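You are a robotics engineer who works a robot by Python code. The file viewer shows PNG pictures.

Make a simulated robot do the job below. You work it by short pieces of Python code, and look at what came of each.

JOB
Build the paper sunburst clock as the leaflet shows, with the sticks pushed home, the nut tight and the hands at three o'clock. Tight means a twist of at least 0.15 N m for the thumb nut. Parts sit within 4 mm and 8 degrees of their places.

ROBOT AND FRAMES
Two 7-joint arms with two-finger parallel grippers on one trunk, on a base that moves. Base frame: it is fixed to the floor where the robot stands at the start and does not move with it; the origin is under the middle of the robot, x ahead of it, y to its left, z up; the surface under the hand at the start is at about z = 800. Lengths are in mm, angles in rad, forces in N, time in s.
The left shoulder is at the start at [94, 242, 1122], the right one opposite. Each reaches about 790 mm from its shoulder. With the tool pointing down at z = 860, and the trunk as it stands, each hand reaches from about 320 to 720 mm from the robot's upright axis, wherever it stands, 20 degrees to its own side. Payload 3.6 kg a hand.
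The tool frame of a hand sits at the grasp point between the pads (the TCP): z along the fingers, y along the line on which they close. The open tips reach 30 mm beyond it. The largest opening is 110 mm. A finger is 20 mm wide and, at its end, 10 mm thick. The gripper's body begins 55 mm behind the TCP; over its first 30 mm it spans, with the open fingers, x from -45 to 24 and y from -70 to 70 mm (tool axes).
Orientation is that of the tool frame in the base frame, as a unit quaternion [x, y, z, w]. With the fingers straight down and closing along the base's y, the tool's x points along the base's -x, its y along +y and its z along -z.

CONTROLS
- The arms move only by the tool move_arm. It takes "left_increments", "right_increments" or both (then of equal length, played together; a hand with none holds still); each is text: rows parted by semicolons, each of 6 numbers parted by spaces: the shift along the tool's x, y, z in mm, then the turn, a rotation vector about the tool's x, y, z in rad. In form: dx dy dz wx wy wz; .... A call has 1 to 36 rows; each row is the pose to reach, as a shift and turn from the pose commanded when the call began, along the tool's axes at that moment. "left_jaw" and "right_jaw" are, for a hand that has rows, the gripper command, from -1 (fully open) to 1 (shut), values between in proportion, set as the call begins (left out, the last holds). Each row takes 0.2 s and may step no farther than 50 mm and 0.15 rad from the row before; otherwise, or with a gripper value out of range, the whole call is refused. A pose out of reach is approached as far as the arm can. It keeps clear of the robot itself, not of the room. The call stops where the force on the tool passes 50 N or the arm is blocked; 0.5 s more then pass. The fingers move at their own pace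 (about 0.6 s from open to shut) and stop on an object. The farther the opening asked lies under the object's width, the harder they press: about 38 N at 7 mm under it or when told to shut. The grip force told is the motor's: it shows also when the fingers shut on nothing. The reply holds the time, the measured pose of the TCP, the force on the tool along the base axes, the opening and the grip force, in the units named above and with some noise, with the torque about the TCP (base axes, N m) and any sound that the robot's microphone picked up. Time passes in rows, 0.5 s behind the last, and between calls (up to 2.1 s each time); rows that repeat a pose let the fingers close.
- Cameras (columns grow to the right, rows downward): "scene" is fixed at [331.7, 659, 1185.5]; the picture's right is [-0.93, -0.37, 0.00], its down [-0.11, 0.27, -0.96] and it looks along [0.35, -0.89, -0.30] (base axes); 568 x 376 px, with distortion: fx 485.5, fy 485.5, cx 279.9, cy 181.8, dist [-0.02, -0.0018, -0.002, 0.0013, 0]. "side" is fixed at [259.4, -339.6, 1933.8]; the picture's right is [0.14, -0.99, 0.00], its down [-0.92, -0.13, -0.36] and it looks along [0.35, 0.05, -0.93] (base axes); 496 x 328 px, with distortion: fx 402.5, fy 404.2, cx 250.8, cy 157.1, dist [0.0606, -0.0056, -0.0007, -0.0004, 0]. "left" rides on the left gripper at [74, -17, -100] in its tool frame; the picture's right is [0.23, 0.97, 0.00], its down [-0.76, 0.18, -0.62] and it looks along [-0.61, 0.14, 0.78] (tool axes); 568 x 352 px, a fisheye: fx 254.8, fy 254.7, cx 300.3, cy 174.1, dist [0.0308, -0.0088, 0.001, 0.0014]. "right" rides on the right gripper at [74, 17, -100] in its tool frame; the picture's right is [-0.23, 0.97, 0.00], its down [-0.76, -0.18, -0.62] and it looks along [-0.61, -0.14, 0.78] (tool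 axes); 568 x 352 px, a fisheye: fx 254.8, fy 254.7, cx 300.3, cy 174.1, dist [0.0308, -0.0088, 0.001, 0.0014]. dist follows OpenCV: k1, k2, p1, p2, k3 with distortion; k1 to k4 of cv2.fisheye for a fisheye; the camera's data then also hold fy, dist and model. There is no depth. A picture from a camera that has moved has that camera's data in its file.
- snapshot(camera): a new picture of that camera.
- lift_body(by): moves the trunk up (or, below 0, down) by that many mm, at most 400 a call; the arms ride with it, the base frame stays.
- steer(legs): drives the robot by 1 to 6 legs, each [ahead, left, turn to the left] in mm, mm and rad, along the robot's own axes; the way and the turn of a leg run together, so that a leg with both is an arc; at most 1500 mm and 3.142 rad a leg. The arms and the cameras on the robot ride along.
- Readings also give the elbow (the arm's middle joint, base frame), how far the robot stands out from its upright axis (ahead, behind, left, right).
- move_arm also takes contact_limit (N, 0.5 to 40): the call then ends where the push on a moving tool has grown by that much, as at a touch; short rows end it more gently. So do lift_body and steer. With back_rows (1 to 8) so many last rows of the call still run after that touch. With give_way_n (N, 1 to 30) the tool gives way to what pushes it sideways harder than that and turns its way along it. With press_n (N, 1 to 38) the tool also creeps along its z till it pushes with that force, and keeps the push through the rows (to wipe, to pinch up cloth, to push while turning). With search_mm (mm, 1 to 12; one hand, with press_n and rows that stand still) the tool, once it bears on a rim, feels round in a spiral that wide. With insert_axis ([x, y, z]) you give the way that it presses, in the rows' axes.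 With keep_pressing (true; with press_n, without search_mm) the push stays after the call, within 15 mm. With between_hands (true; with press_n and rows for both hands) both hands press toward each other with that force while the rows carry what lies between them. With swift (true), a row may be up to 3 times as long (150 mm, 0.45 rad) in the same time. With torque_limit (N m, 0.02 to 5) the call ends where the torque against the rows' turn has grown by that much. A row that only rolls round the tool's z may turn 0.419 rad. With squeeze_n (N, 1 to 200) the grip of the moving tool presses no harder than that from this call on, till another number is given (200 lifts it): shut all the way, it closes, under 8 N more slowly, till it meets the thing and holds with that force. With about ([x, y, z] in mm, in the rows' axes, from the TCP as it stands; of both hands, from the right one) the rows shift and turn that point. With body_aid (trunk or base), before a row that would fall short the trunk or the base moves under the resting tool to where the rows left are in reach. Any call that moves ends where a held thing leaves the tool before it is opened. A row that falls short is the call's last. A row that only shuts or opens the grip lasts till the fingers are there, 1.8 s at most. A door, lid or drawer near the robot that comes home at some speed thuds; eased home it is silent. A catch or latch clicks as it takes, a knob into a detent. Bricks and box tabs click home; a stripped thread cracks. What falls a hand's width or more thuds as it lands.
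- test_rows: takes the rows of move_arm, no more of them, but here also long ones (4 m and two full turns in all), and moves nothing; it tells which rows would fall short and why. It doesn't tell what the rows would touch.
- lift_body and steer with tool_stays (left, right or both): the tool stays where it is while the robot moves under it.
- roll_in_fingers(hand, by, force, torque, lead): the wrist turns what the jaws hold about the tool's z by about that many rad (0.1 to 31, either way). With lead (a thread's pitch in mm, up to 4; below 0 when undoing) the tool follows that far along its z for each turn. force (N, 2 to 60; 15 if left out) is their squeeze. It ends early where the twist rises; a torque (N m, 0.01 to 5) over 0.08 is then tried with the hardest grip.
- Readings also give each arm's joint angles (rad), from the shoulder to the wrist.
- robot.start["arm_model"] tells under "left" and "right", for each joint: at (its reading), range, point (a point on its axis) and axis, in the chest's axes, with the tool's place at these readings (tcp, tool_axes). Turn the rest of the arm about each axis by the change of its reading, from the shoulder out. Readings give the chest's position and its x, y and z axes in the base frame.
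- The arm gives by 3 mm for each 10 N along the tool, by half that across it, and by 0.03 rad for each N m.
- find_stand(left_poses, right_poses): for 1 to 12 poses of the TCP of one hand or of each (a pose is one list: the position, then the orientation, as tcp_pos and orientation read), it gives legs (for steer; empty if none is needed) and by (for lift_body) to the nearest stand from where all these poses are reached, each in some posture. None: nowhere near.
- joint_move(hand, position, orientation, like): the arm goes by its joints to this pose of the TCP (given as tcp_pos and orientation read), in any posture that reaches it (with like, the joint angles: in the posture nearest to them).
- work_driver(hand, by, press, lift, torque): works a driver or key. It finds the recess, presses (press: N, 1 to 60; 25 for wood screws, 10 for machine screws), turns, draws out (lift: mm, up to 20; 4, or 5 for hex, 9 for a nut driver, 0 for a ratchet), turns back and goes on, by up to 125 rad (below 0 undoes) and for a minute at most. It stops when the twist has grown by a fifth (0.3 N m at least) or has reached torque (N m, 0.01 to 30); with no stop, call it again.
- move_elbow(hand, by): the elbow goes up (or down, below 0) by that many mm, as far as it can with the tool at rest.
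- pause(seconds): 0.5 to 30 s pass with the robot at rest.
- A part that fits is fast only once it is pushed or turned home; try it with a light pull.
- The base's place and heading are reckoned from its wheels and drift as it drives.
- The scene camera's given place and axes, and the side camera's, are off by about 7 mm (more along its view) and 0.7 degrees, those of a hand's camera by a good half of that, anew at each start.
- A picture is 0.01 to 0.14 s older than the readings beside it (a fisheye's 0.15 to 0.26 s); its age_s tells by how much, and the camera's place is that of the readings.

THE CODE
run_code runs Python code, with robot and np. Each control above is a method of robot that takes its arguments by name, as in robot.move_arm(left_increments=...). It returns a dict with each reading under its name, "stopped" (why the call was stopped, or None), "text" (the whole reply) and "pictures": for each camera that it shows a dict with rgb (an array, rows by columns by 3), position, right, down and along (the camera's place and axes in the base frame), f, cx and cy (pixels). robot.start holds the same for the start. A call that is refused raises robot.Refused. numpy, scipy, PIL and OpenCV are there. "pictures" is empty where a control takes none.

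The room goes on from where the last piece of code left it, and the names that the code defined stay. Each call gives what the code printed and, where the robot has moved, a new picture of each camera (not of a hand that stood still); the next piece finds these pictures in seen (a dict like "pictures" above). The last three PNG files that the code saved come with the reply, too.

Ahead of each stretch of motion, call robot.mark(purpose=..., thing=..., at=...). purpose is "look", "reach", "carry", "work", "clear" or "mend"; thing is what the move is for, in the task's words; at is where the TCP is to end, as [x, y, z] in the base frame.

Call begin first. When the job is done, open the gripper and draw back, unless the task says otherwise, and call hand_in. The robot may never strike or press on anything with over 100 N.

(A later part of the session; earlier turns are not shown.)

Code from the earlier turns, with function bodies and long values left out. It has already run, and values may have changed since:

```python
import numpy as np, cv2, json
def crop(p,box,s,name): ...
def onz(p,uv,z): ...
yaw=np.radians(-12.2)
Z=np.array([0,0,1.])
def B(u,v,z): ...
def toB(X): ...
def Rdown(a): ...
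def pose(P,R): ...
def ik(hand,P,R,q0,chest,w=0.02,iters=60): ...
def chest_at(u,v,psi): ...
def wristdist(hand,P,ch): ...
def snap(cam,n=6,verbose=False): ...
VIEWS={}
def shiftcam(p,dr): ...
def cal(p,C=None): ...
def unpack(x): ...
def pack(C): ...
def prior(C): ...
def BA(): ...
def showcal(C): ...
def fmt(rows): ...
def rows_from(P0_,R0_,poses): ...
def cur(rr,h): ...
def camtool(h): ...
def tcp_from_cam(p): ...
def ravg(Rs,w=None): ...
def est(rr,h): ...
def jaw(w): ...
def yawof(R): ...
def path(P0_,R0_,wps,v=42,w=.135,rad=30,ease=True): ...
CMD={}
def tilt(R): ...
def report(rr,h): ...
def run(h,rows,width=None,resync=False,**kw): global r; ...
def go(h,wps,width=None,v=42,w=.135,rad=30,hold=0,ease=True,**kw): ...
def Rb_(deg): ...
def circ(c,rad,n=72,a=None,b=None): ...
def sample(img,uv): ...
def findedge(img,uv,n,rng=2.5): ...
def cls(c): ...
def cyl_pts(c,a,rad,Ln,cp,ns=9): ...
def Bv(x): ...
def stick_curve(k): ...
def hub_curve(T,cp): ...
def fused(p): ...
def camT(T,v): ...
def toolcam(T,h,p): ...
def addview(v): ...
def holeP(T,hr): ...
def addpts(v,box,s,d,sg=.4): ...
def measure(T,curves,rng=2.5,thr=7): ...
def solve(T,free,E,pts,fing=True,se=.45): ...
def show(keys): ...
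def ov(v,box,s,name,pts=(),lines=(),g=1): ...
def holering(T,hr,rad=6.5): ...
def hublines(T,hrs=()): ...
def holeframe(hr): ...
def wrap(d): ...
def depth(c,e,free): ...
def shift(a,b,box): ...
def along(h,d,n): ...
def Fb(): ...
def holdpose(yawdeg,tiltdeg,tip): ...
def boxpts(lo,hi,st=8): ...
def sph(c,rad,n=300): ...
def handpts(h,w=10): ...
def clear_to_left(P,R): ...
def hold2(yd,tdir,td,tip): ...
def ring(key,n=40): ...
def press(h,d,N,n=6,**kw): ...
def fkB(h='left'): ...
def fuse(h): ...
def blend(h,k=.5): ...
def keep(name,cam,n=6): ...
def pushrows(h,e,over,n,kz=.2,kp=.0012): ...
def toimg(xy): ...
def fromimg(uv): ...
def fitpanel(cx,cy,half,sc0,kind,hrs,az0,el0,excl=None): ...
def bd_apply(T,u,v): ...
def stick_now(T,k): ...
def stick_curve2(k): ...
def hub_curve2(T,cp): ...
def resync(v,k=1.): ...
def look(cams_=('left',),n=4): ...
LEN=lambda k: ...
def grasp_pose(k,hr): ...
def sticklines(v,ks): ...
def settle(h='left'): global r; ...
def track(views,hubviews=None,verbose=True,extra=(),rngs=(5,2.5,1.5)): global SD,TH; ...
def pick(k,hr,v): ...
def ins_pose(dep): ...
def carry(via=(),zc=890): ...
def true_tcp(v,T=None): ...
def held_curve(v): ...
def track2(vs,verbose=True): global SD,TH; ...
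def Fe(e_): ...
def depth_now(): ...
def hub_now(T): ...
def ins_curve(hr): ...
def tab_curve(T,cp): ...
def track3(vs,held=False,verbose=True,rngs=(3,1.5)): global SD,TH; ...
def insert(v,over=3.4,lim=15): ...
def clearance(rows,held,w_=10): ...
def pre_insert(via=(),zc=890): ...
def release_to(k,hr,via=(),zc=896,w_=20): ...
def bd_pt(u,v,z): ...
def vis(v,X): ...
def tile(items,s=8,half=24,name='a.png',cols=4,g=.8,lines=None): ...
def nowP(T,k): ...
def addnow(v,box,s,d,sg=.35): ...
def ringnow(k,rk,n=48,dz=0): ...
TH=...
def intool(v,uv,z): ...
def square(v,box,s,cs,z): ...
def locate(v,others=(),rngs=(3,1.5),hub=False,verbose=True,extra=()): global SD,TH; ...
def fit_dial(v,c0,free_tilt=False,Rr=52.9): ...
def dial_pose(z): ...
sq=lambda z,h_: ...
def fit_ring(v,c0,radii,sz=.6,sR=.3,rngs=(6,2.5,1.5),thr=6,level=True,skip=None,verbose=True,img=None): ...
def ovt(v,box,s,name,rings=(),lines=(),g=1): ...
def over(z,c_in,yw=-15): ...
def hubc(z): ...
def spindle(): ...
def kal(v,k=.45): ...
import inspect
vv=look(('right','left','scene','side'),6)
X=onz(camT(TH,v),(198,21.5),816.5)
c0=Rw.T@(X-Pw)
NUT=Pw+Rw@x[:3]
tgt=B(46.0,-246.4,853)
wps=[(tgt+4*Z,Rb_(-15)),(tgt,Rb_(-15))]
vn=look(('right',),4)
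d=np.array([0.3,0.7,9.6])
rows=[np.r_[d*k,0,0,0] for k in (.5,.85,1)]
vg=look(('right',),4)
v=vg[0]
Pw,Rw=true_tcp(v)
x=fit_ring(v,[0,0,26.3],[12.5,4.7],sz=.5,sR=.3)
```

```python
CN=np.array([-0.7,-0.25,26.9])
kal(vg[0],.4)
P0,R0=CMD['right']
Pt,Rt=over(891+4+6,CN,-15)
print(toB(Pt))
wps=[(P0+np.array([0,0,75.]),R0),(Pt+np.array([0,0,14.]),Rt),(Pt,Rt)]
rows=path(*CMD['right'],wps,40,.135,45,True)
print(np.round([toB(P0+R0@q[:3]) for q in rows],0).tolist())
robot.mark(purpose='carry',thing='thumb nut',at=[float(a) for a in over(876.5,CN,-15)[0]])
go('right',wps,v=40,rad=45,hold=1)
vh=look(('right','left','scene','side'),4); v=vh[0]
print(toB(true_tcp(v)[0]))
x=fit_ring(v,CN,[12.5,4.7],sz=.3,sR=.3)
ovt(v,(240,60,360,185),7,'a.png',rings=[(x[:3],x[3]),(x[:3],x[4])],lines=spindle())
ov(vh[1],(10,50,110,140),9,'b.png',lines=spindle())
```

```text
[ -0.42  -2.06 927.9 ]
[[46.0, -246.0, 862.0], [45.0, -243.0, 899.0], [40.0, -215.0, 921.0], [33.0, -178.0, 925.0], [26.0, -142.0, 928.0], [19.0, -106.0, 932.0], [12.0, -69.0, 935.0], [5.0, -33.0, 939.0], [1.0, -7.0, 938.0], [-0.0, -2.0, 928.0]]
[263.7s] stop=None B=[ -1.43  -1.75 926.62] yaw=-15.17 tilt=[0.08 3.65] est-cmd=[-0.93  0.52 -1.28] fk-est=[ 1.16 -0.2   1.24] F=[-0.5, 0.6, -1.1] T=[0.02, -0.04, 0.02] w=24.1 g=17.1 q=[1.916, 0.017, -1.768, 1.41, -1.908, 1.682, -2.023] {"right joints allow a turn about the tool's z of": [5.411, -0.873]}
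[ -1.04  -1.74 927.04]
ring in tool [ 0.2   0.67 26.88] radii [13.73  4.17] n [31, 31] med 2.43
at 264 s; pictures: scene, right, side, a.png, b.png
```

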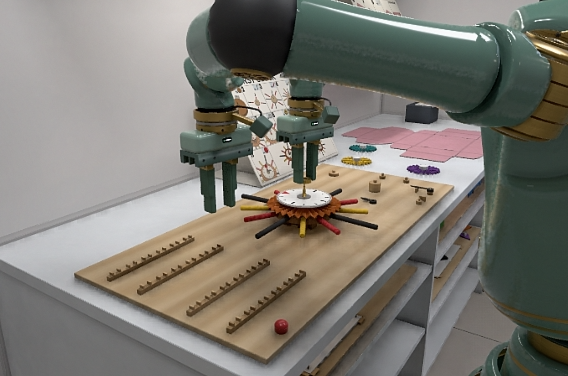

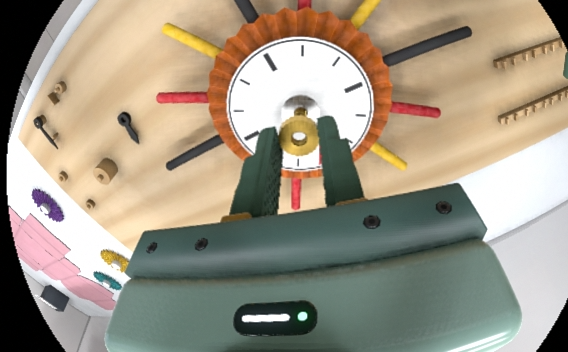

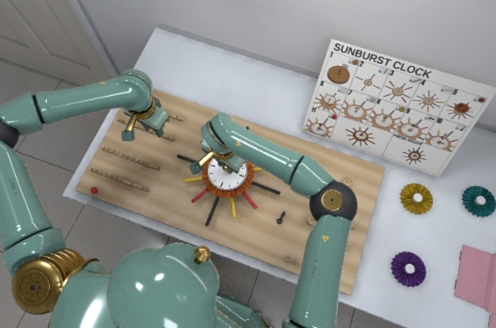

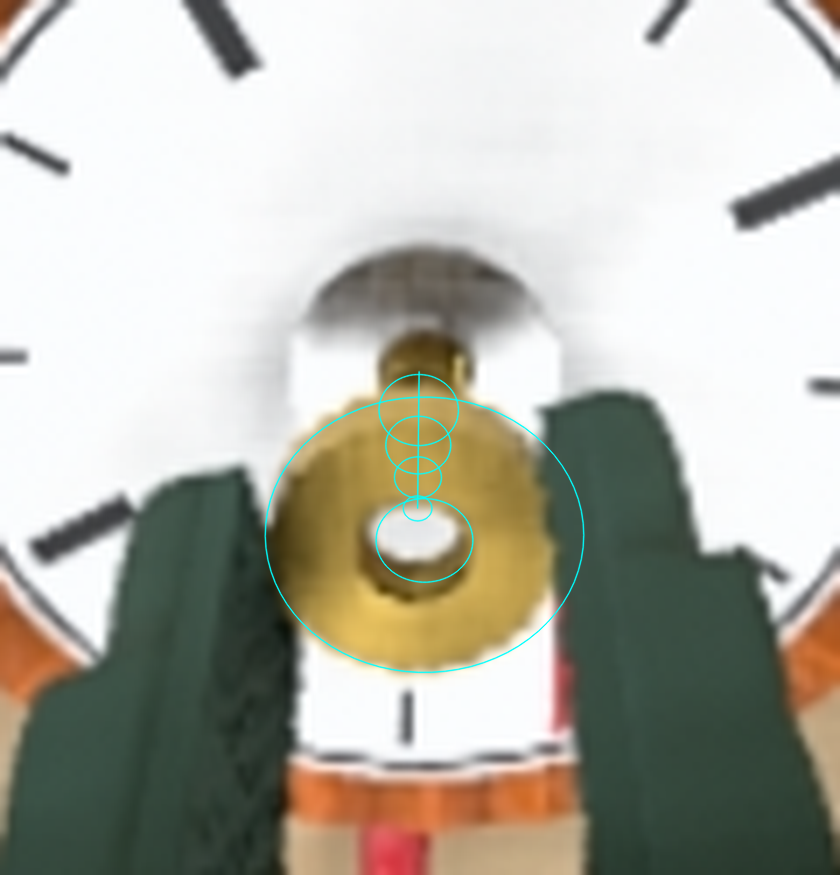

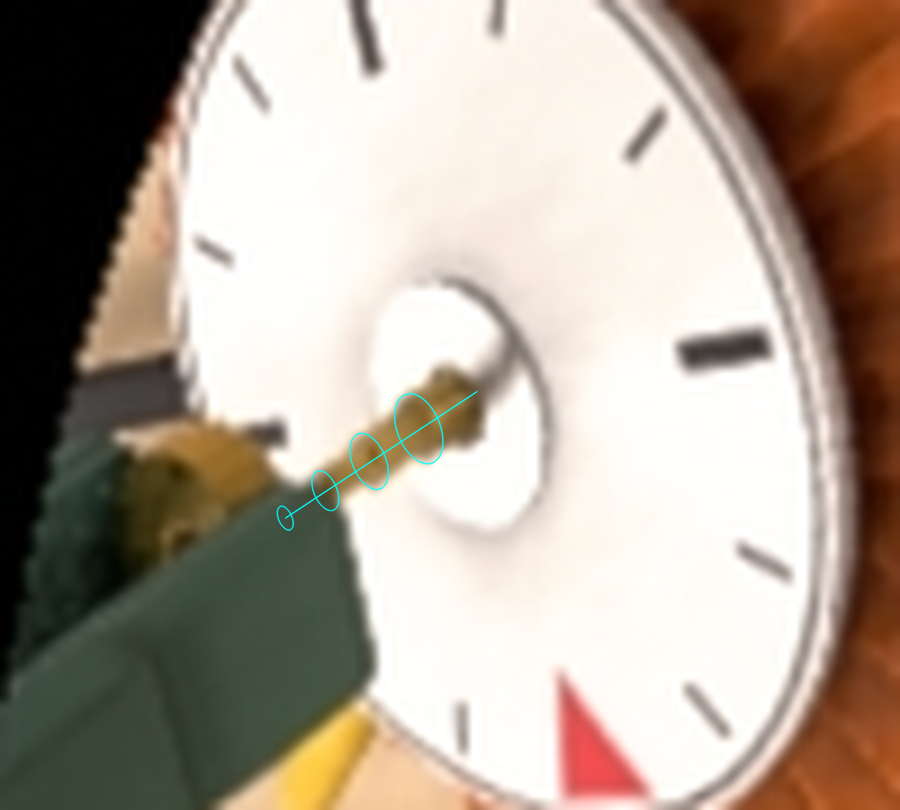

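```python
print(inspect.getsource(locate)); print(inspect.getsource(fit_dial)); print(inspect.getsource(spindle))
Pl,Rl=locate(vh[0],vh[1:])
print(toB(Pl),TH['hub'])
print('spindle pts in tool',[np.round(Rl.T@(hubc(z)-Pl),2) for z in (891,871,865)])
ovt(v,(240,60,360,185),7,'a.png',rings=[(CN,12.5),(CN,4.7)],lines=spindle()+[circ(hubc(865.8),14)])
```

```text
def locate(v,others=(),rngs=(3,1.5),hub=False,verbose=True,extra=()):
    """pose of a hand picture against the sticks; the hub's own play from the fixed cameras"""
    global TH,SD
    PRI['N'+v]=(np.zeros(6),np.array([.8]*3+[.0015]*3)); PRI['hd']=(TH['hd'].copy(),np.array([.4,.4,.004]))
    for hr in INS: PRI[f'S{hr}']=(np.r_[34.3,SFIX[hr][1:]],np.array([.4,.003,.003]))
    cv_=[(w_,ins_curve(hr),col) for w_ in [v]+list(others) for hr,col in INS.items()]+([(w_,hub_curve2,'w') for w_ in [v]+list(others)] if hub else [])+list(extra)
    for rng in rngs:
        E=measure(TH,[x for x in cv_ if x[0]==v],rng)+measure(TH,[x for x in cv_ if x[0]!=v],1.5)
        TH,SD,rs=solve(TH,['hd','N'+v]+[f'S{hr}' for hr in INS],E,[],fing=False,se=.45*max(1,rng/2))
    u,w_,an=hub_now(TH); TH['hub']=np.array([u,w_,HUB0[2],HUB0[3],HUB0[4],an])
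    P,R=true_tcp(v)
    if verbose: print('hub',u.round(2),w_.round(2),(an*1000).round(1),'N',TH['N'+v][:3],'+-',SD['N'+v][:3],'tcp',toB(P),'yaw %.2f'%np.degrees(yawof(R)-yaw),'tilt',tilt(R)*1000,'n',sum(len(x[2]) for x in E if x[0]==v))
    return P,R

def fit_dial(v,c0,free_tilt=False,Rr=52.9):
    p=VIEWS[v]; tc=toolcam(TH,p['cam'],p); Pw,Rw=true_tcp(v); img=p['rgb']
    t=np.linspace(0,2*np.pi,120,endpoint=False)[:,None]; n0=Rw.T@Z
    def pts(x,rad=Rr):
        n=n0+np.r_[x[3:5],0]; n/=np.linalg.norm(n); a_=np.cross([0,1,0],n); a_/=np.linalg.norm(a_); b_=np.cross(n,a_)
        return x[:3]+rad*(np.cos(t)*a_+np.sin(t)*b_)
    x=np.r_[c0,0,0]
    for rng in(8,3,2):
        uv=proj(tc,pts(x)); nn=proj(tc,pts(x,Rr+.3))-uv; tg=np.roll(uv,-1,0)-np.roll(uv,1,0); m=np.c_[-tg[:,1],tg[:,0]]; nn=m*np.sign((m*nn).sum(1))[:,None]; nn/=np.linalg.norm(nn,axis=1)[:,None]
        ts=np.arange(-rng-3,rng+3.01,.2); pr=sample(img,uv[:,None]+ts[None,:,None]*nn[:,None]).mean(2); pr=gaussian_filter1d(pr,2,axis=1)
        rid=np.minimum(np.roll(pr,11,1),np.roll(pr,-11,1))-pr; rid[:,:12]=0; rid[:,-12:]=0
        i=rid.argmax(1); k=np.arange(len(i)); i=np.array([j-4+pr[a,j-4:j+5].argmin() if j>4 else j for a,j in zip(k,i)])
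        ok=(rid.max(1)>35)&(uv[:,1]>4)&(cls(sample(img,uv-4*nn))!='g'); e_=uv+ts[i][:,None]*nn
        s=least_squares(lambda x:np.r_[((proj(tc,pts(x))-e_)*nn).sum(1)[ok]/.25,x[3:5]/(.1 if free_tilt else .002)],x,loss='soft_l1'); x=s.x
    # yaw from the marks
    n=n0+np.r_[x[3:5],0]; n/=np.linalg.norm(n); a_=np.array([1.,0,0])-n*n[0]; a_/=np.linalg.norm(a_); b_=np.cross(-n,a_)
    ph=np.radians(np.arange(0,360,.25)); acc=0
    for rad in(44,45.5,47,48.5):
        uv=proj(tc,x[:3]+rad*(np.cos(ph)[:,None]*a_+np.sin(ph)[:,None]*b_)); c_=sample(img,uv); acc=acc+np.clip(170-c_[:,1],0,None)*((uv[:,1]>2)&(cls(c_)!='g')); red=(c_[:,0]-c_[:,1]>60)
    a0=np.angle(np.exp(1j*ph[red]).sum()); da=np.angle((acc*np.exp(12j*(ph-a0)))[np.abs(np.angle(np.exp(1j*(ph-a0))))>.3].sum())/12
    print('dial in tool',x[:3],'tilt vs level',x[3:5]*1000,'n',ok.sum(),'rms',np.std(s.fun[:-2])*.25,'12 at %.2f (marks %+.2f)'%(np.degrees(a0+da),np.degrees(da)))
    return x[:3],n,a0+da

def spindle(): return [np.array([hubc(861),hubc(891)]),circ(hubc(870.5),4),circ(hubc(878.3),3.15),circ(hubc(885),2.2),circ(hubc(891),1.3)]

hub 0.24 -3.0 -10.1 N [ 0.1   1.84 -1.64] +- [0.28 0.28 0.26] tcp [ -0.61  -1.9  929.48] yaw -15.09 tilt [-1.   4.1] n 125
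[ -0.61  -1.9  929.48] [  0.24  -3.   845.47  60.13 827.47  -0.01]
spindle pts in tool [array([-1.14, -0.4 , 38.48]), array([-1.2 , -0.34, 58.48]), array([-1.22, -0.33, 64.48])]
at 264 s; pictures: a.png
```

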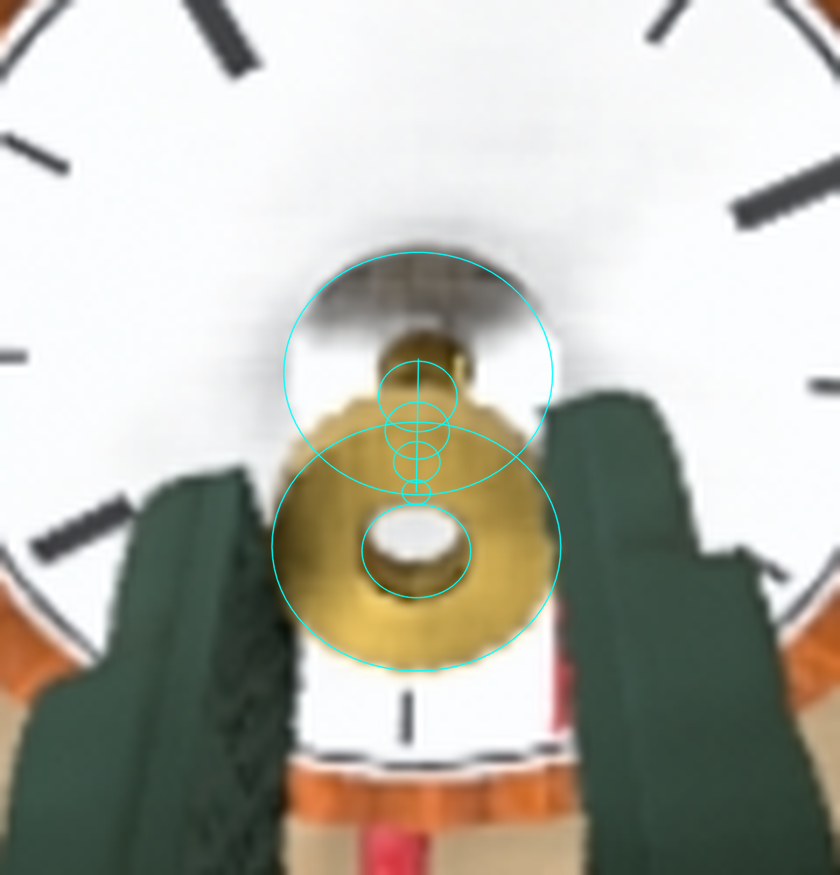

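```python
vh=look(('right','left','scene','side'),4); v=vh[0]
Pl,Rl=locate(vh[0],vh[1:])
print('spindle pts in tool',[np.round(Rl.T@(hubc(z)-Pl),2) for z in (891,871,865)])
try:
    cd,nd,ad=fit_dial(v,Rl.T@(hubc(863.8)-Pl))
except Exception as e: print(e)
ovt(v,(260,85,340,165),11,'a.png',rings=[(CN,12.5),(CN,4.7)],lines=spindle()+[circ(hubc(865.8),14),circ(hubc(865.8),4.5)])
```

```text
hub 0.23 -3.01 -10.2 N [ 0.08  1.84 -1.65] +- [0.28 0.28 0.26] tcp [ -0.63  -1.92 929.49] yaw -15.10 tilt [-0.94  4.1 ] n 125
spindle pts in tool [array([-1.15, -0.39, 38.49]), array([-1.21, -0.34, 58.49]), array([-1.23, -0.32, 64.49])]
dial in tool [-1.04 -0.03 66.29] tilt vs level [-0.09  0.98] n 86 rms 0.10679430657425854 12 at 164.77 (marks -7.73)
at 264 s; pictures: a.png
```

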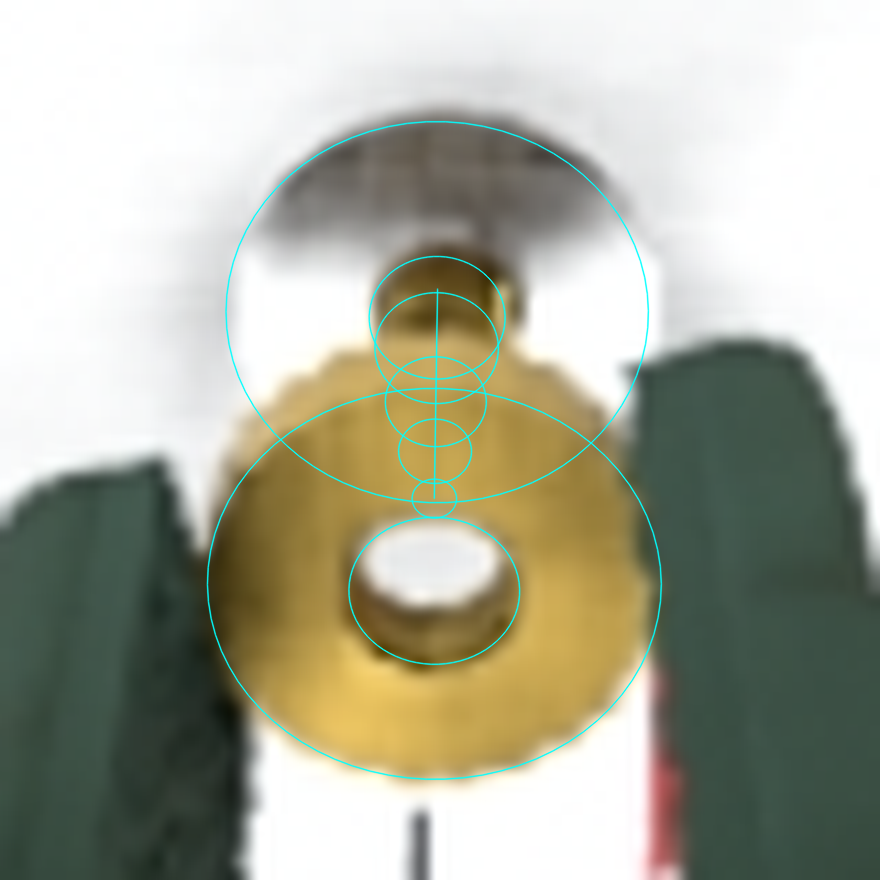

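```python
P0,R0=CMD['right']
dz=R0.T@(-Z)
off=np.array([-0.1,0.5,0])
rows=[np.r_[off*min(1,s/6)+dz*s,0,0,0] for s in (4,9,14,18,21,23,24.5,26,27.5,29,30.5,32)]
run('right',rows,contact_limit=3)
settle('right')
vh=look(('right','left','scene','side'),4); v=vh[0]
Pl,Rl=locate(vh[0],vh[1:])
print('spindle pts in tool',[np.round(Rl.T@(hubc(z)-Pl),2) for z in (891,871,865)])
cd,nd,ad=fit_dial(v,Rl.T@(hubc(863.8)-Pl))
ovt(v,(260,100,340,180),11,'a.png',rings=[(CN,12.5),(CN,4.7)],lines=spindle())
crop(VIEWS[vh[1]],(25,60,105,130),11,'b.png')
crop(VIEWS[vh[2]],(275,165,335,215),16,'c.png')
```

```text
[266.2s] stop=stopped in row 10 (right hand): the force on the tool changed by as much as was asked; the commanded pose now lies on the row's line, as far along as the tool got B=[  0.54  -1.59 902.64] yaw=-15.16 tilt=[1.69 1.31] est-cmd=[0. 0. 0.] fk-est=[-0.02  0.42  0.79] F=[1.3, -0.8, 2.1] T=[0.01, -0.05, -0.01] w=24.1 g=17.2 q=[1.871, 0.01, -1.791, 1.4, -1.93, 1.641, -2.004] {"right joints allow a turn about the tool's z of": [5.411, -1.047], 'stopped in row 10 (right hand)': "the force on the tool changed by as much as was asked; the commanded pose now lies on the row's line, as far along as the tool got"}
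[266.7s] stop=None B=[  0.5   -1.46 902.64] yaw=-15.16 tilt=[1.58 1.47] est-cmd=[-0.02  0.14 -0.  ] fk-est=[-0.05  0.3   0.71] F=[1.3, -1.3, 1.7] T=[0.02, -0.05, -0.04] w=24.1 g=16.7 q=[1.871, 0.01, -1.791, 1.4, -1.929, 1.641, -2.004] {'left_mean force': [-0.02, -0.24, -0.2], 'right_mean force': [0.92, -0.57, 1.56]}
hub 0.3 -2.21 -10.1 N [-0.22  0.36 -0.49] +- [0.24 0.24 0.24] tcp [  0.2   -1.34 903.32] yaw -15.10 tilt [2.92 3.53] n 120
spindle pts in tool [array([-0.29, -0.48, 12.32]), array([-0.38, -0.5 , 32.32]), array([-0.41, -0.51, 38.32])]
dial in tool [-0.14 -0.32 39.67] tilt vs level [-1.72  2.76] n 88 rms 0.10088130567101564 12 at 165.23 (marks -7.40)
at 267 s; pictures: scene, right, side, a.png, b.png, c.png
```

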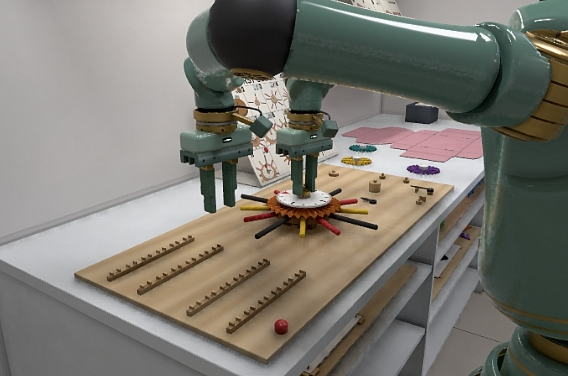

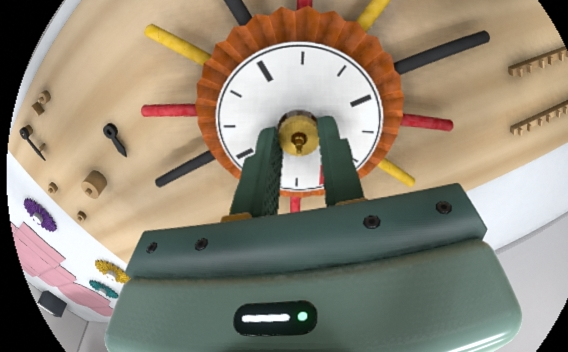

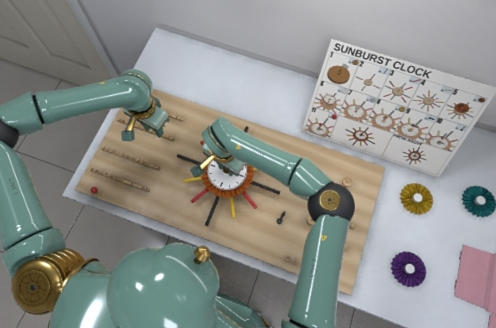

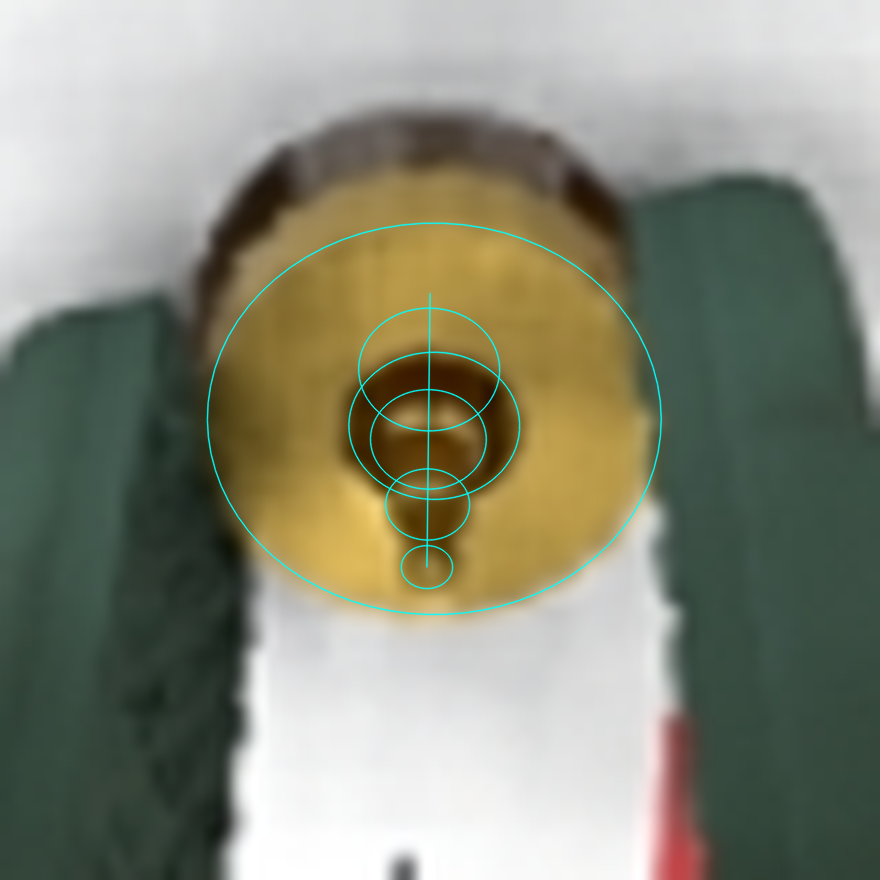

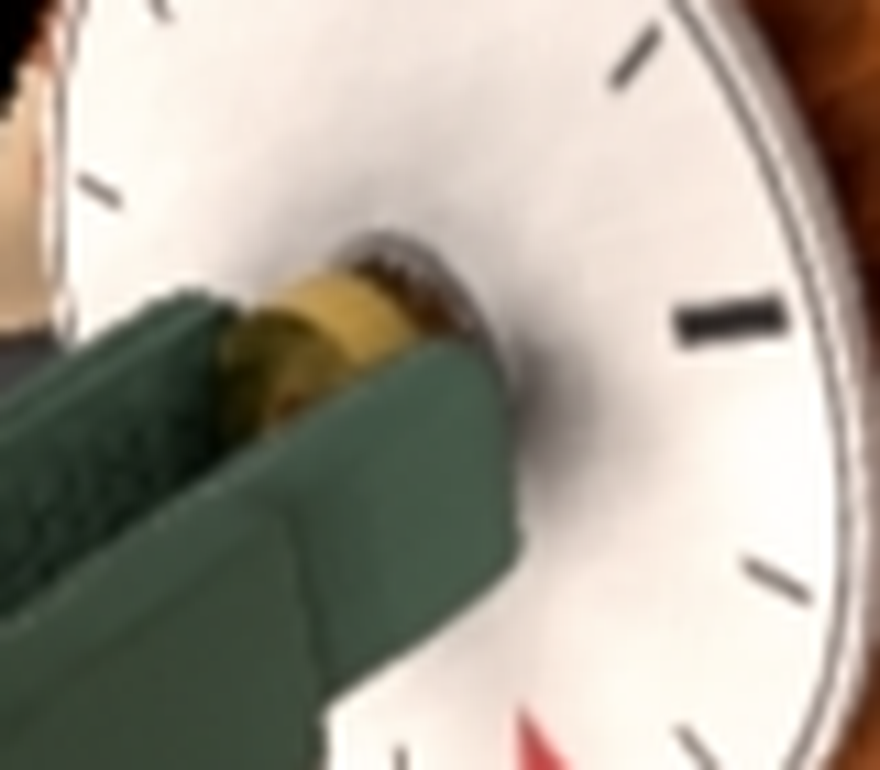

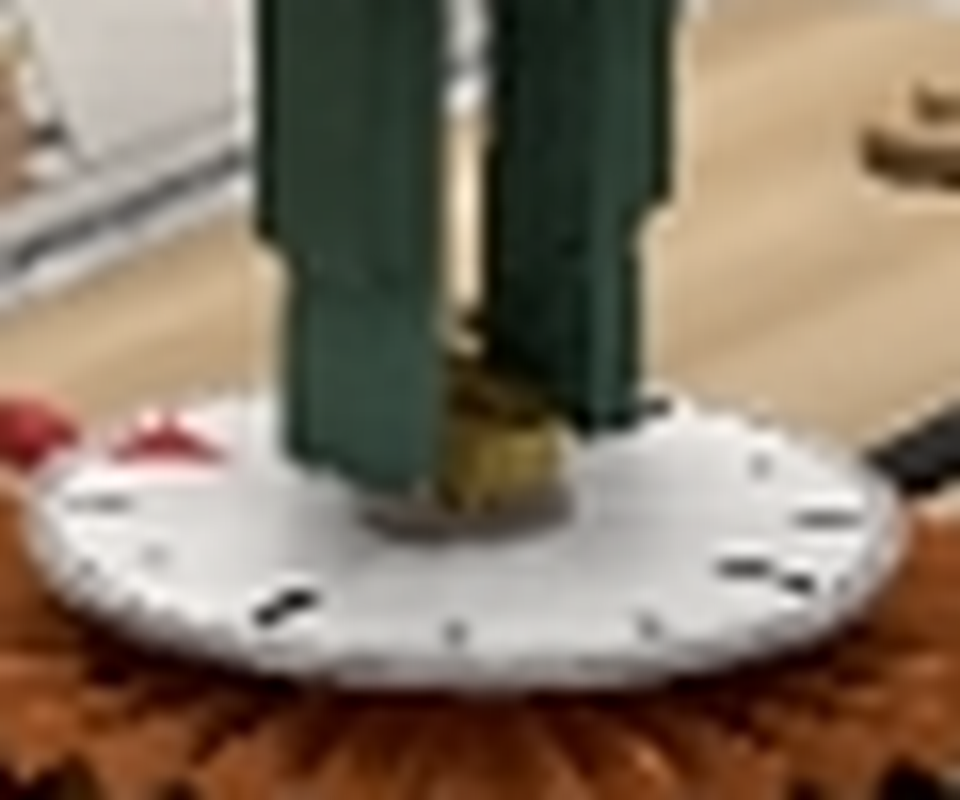

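```python
robot.mark(purpose='work',thing='thumb nut',at=[float(a) for a in over(872.3,CN,-15)[0]])
r=robot.roll_in_fingers(hand='right',by=9.4,force=15,torque=0.25,lead=1.25)
print(r['text'])
CMD['right']=est(r,'right'); report(r,'right')
vh=look(('right','left','scene','side'),4); v=vh[0]
Pl,Rl=locate(vh[0],vh[1:])
print('spindle pts in tool',[np.round(Rl.T@(hubc(z)-Pl),2) for z in (891,871,865)])
ov(v,(260,100,340,180),11,'a.png',lines=spindle()+[circ(hubc(874.5),12.5)])
crop(VIEWS[vh[1]],(25,60,105,130),11,'b.png')
crop(VIEWS[vh[2]],(275,165,335,215),16,'c.png')
```

```text
time_s: 293.0
left_tcp_pos: [694.3, -9.1, 933.2]
left_orientation: [0.197, 0.98, -0.002, -0.003]
left_force: [0.4, 0.9, -0.2]
left_mean force: [0.12, 0.16, 0.03]
left_wrist_torque: [-0.02, 0.0, 0.0]
left_grip_width: 29.5
left_grasp_force: 0.0
left_joint angles: [2.121, 0.881, -2.037, 1.766, 2.231, -1.599, 1.105]
left_elbow: [528.7, 216.1, 1187.0]
right_tcp_pos: [620.3, -225.7, 900.7]
right_orientation: [0.973, -0.229, -0.004, -0.007]
right_force: [-0.9, -0.3, -0.6]
right_mean force: [0.37, 0.02, -0.1]
right_wrist_torque: [-0.02, -0.02, -0.02]
right_grip_width: 38.1
right_grasp_force: 0.0
right_joint angles: [1.789, 0.037, -1.689, 1.41, -2.063, 1.735, 1.086]
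right_elbow: [476.8, -478.6, 1125.1]
trunk travel left (down, up): [-241.0, 522.0]
robot x, y, heading: [129.8, -175.9, -0.214]
stands out: [586.0, 306.0, 542.0, 300.0]
chest position: [203.3, -190.4, 1127.9]
chest axes: [[0.9562, -0.2075, -0.2063], [0.212, 0.9773, -0.0002], [0.2016, -0.0436, 0.9785]]
fingers rolled: 9.407
strokes: 4
[293.0s] stop=None B=[ -1.01  -1.59 901.67] yaw=165.72 tilt=[16.48  5.42] est-cmd=[0. 0. 0.] fk-est=[ 1.2  -1.51  0.34] F=[-0.9, -0.3, -0.6] T=[-0.02, -0.02, -0.02] w=38.1 g=0.0 q=[1.789, 0.037, -1.689, 1.41, -2.063, 1.735, 1.086] {'left_mean force': [0.12, 0.16, 0.03], 'right_mean force': [0.37, 0.02, -0.1], 'fingers rolled': 9.407, 'strokes': 4}
hub 0.27 -2.37 -12.5 N [ 1.12 -1.33 -1.66] +- [0.26 0.25 0.23] tcp [  1.04  -3.96 902.05] yaw 165.79 tilt [16.73  2.24] n 121
spindle pts in tool [array([-1.12, -1.54, 11.08]), array([-0.93, -1.26, 31.08]), array([-0.87, -1.18, 37.08])]
at 293 s; pictures: scene, right, side, a.png, b.png, c.png
```

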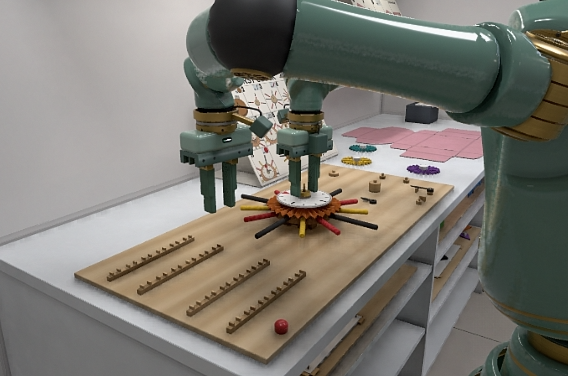

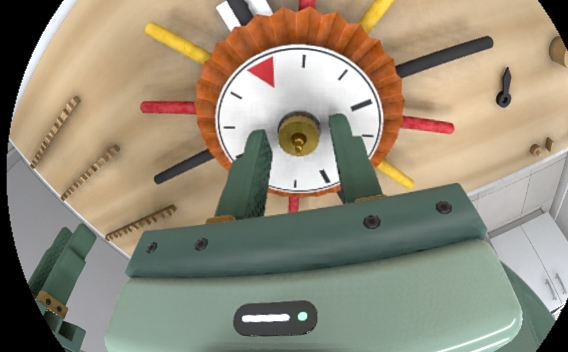

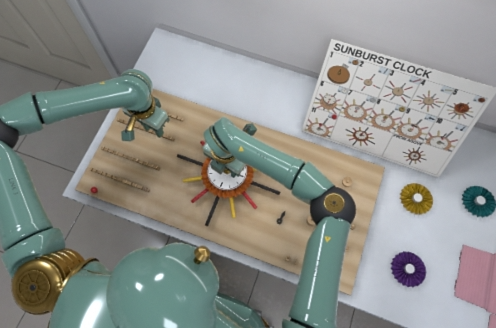

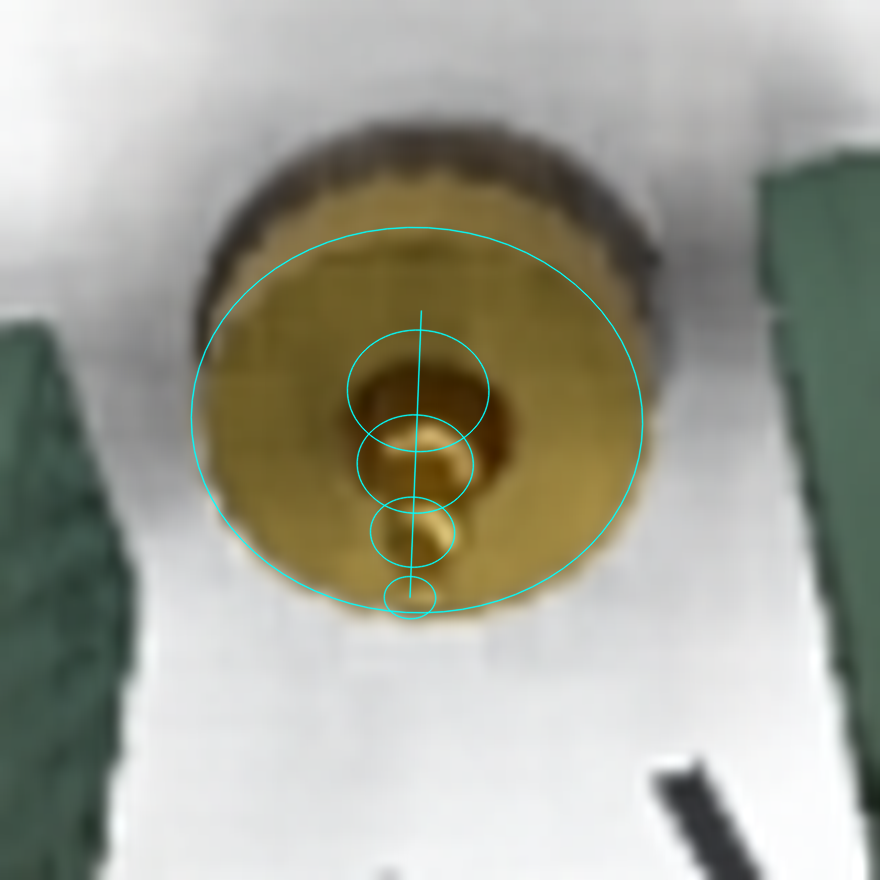

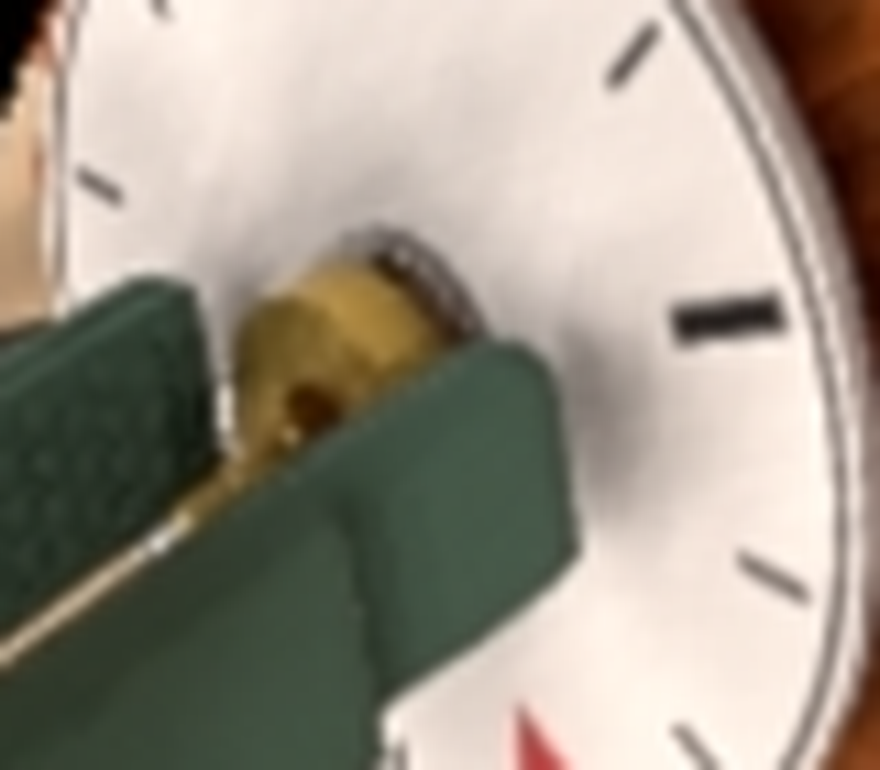

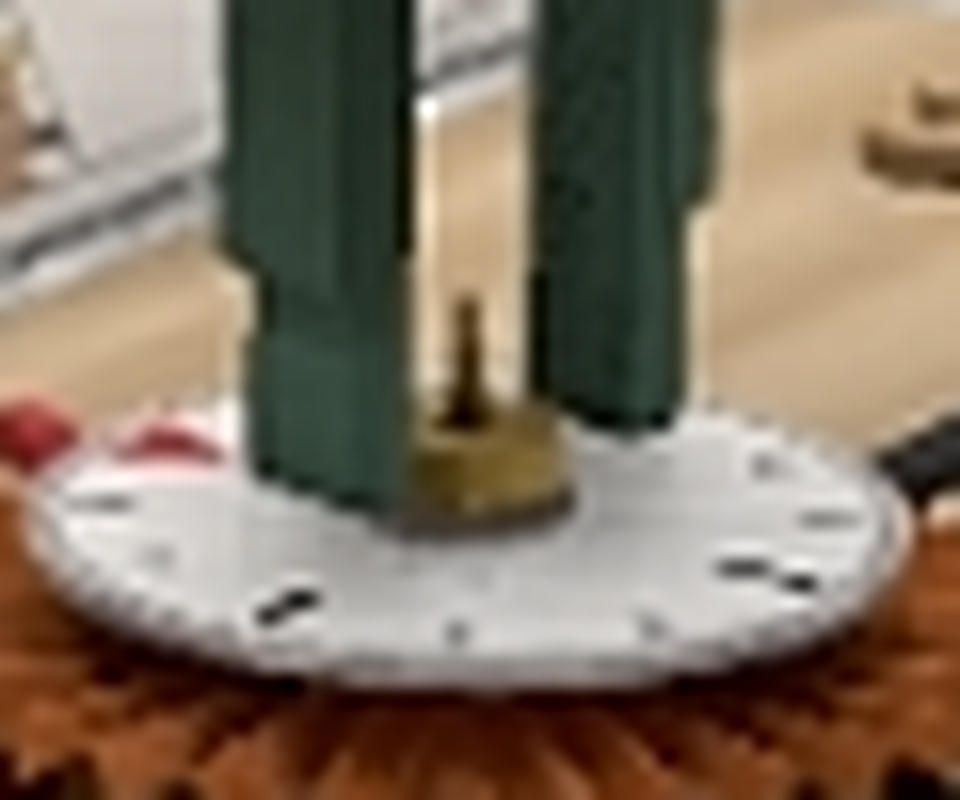

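```python
r=robot.roll_in_fingers(hand='right',by=18,force=15,torque=0.25,lead=1.25)
print(r['text'][r['text'].find('right_tcp'):])
CMD['right']=est(r,'right'); report(r,'right')
vprev=vh
vh=look(('right','left','scene','side'),4); v=vh[0]
Pl,Rl=locate(vh[0],vh[1:])
print('spindle pts in tool',[np.round(Rl.T@(hubc(z)-Pl),2) for z in (891,871,865)])
ov(v,(260,100,340,180),11,'a.png',lines=spindle()+[circ(hubc(872.3),12.5)])
crop(VIEWS[vh[1]],(25,60,105,130),11,'b.png')
crop(VIEWS[vh[2]],(275,165,335,215),16,'c.png')
```

```text
right_tcp_pos: [621.1, -226.4, 898.2]
right_orientation: [0.981, 0.192, -0.002, -0.013]
right_force: [1.3, 0.0, 0.2]
right_mean force: [0.24, 0.05, 0.31]
right_wrist_torque: [-0.03, -0.01, -0.01]
right_grip_width: 38.1
right_grasp_force: 0.1
right_joint angles: [1.918, 0.012, -1.868, 1.407, -1.806, 1.529, 0.295]
right_elbow: [478.8, -471.7, 1160.0]
trunk travel left (down, up): [-241.0, 522.0]
robot x, y, heading: [129.8, -175.9, -0.214]
stands out: [589.0, 306.0, 542.0, 302.0]
chest position: [203.2, -190.4, 1127.9]
chest axes: [[0.9563, -0.2075, -0.2062], [0.212, 0.9773, -0.0002], [0.2016, -0.0436, 0.9785]]
fingers rolled: 17.994
strokes: 8
[358.5s] stop=None B=[  0.18  -3.19 898.83] yaw=-145.68 tilt=[24.87  8.63] est-cmd=[0. 0. 0.] fk-est=[0.87 0.08 0.41] F=[1.3, 0.0, 0.2] T=[-0.03, -0.01, -0.01] w=38.1 g=0.1 q=[1.918, 0.012, -1.868, 1.407, -1.806, 1.529, 0.295] {'left_mean force': [0.15, 0.15, -0.01], 'right_mean force': [0.24, 0.05, 0.31], 'fingers rolled': 17.994, 'strokes': 8}
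hub 0.63 -2.19 -25.0 N [ 0.65 -0.75 -1.37] +- [0.25 0.24 0.23] tcp [  2.18  -3.04 899.41] yaw -145.69 tilt [26.26  6.76] n 120
spindle pts in tool [array([-0.64, -1.64,  8.45]), array([-0.71, -1.1 , 28.45]), array([-0.73, -0.94, 34.44])]
at 359 s; pictures: scene, right, side, a.png, b.png, c.png
```

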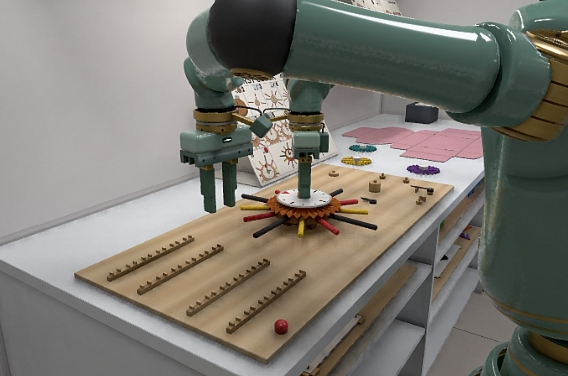

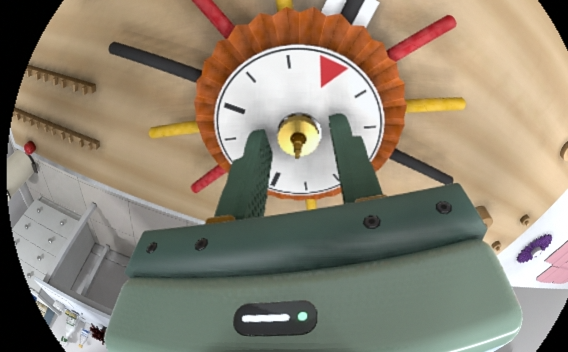

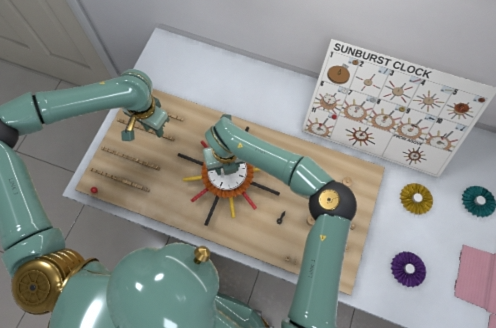

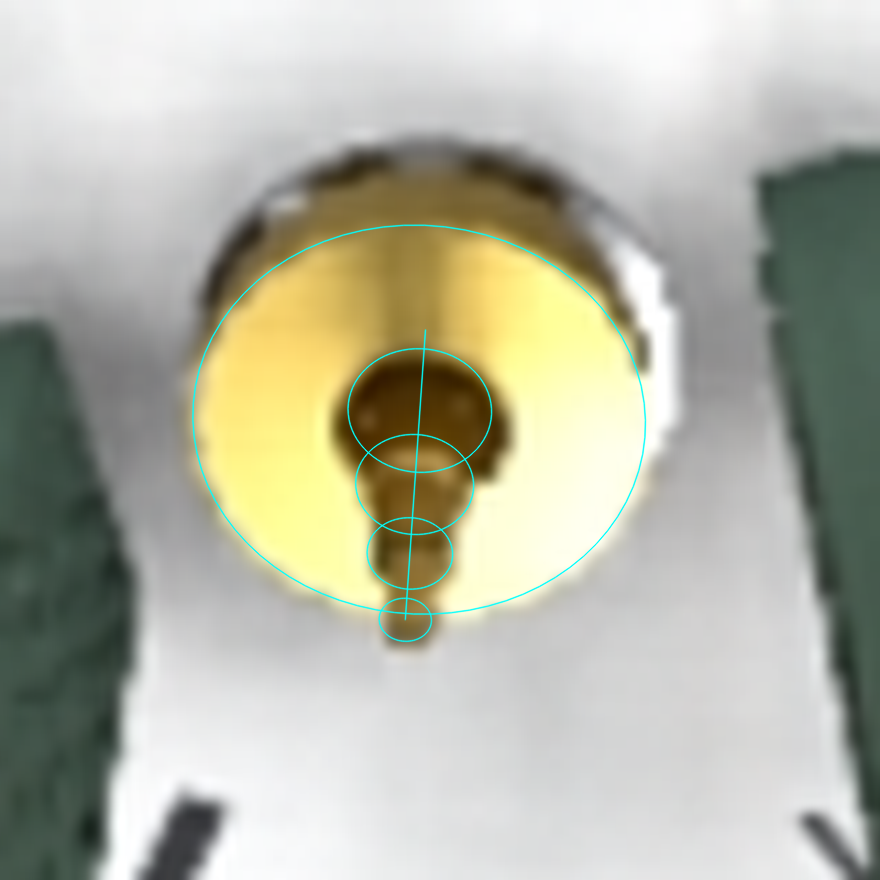

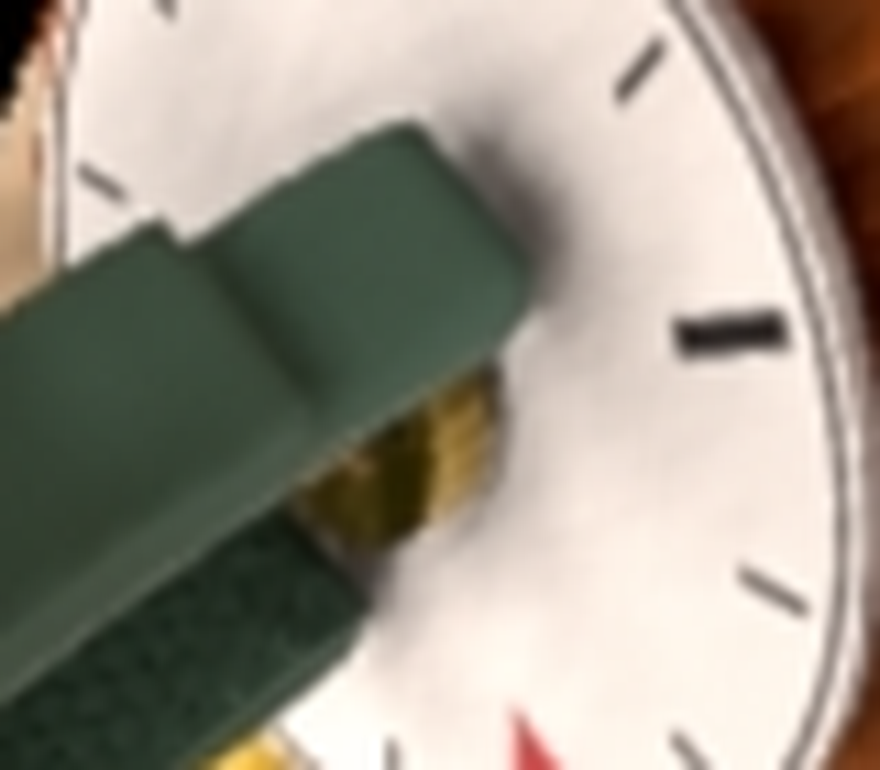

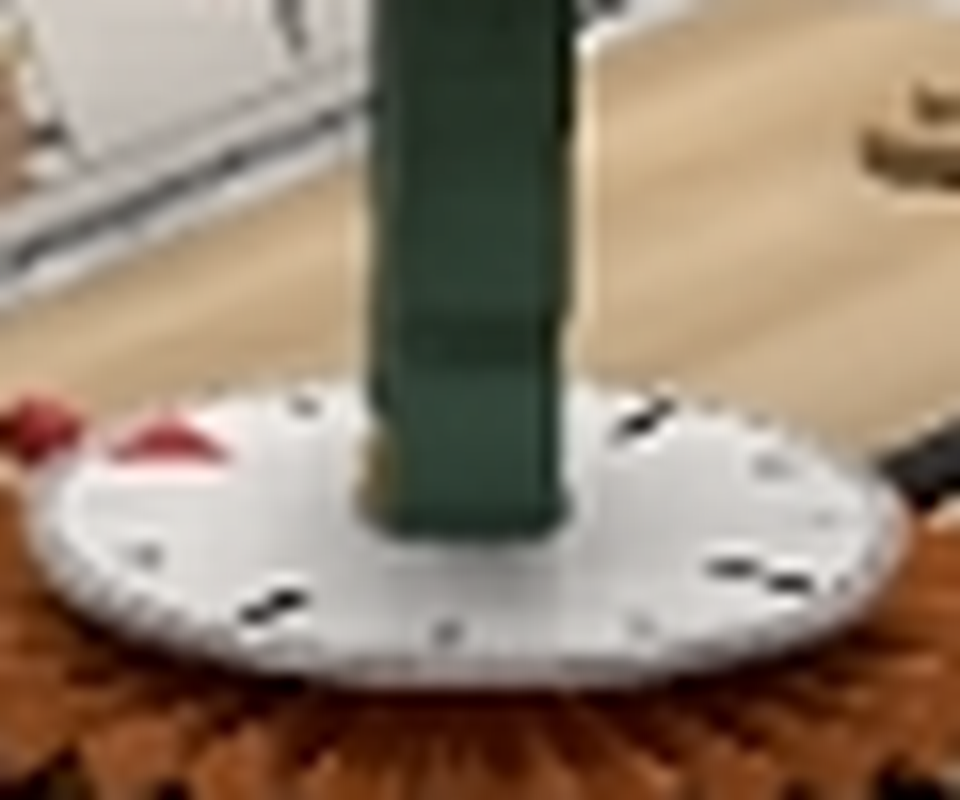

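```python
CMD['right']=(Pl.copy(),Rl.copy())
yw=np.degrees(yawof(Rl)-yaw); print(yw)
Pt,Rt=over(872.3,np.array([0,-0.2,26.5]),yw)
row=rows_from(Pl,Rl,[(Pt,Rt)])[0]; print(row)
robot.mark(purpose='work',thing='thumb nut',at=[float(a) for a in Pt])
run('right',[row*.6,row,row,row,row,row],width=0,squeeze_n=36)
```

```text
-145.69227487291826
[-0.61 -1.65  0.65 -0.03 -0.    0.  ]
[359.8s] stop=None B=[ -0.89  -1.71 899.07] yaw=-145.59 tilt=[ 6.67 -5.23] est-cmd=[-1.53  0.63  0.27] fk-est=[0.9  0.13 1.08] F=[3.0, 0.2, 3.3] T=[0.11, -0.09, 0.07] w=23.5 g=38.1 q=[1.929, 0.0, -1.876, 1.415, -1.82, 1.532, 0.314] {'left_mean force': [0.03, 0.22, 0.14], 'right_mean force': [2.25, -0.61, 2.47], "right joints allow a turn about the tool's z of": [2.793, -3.316]}
at 360 s; pictures: scene, right, side
```

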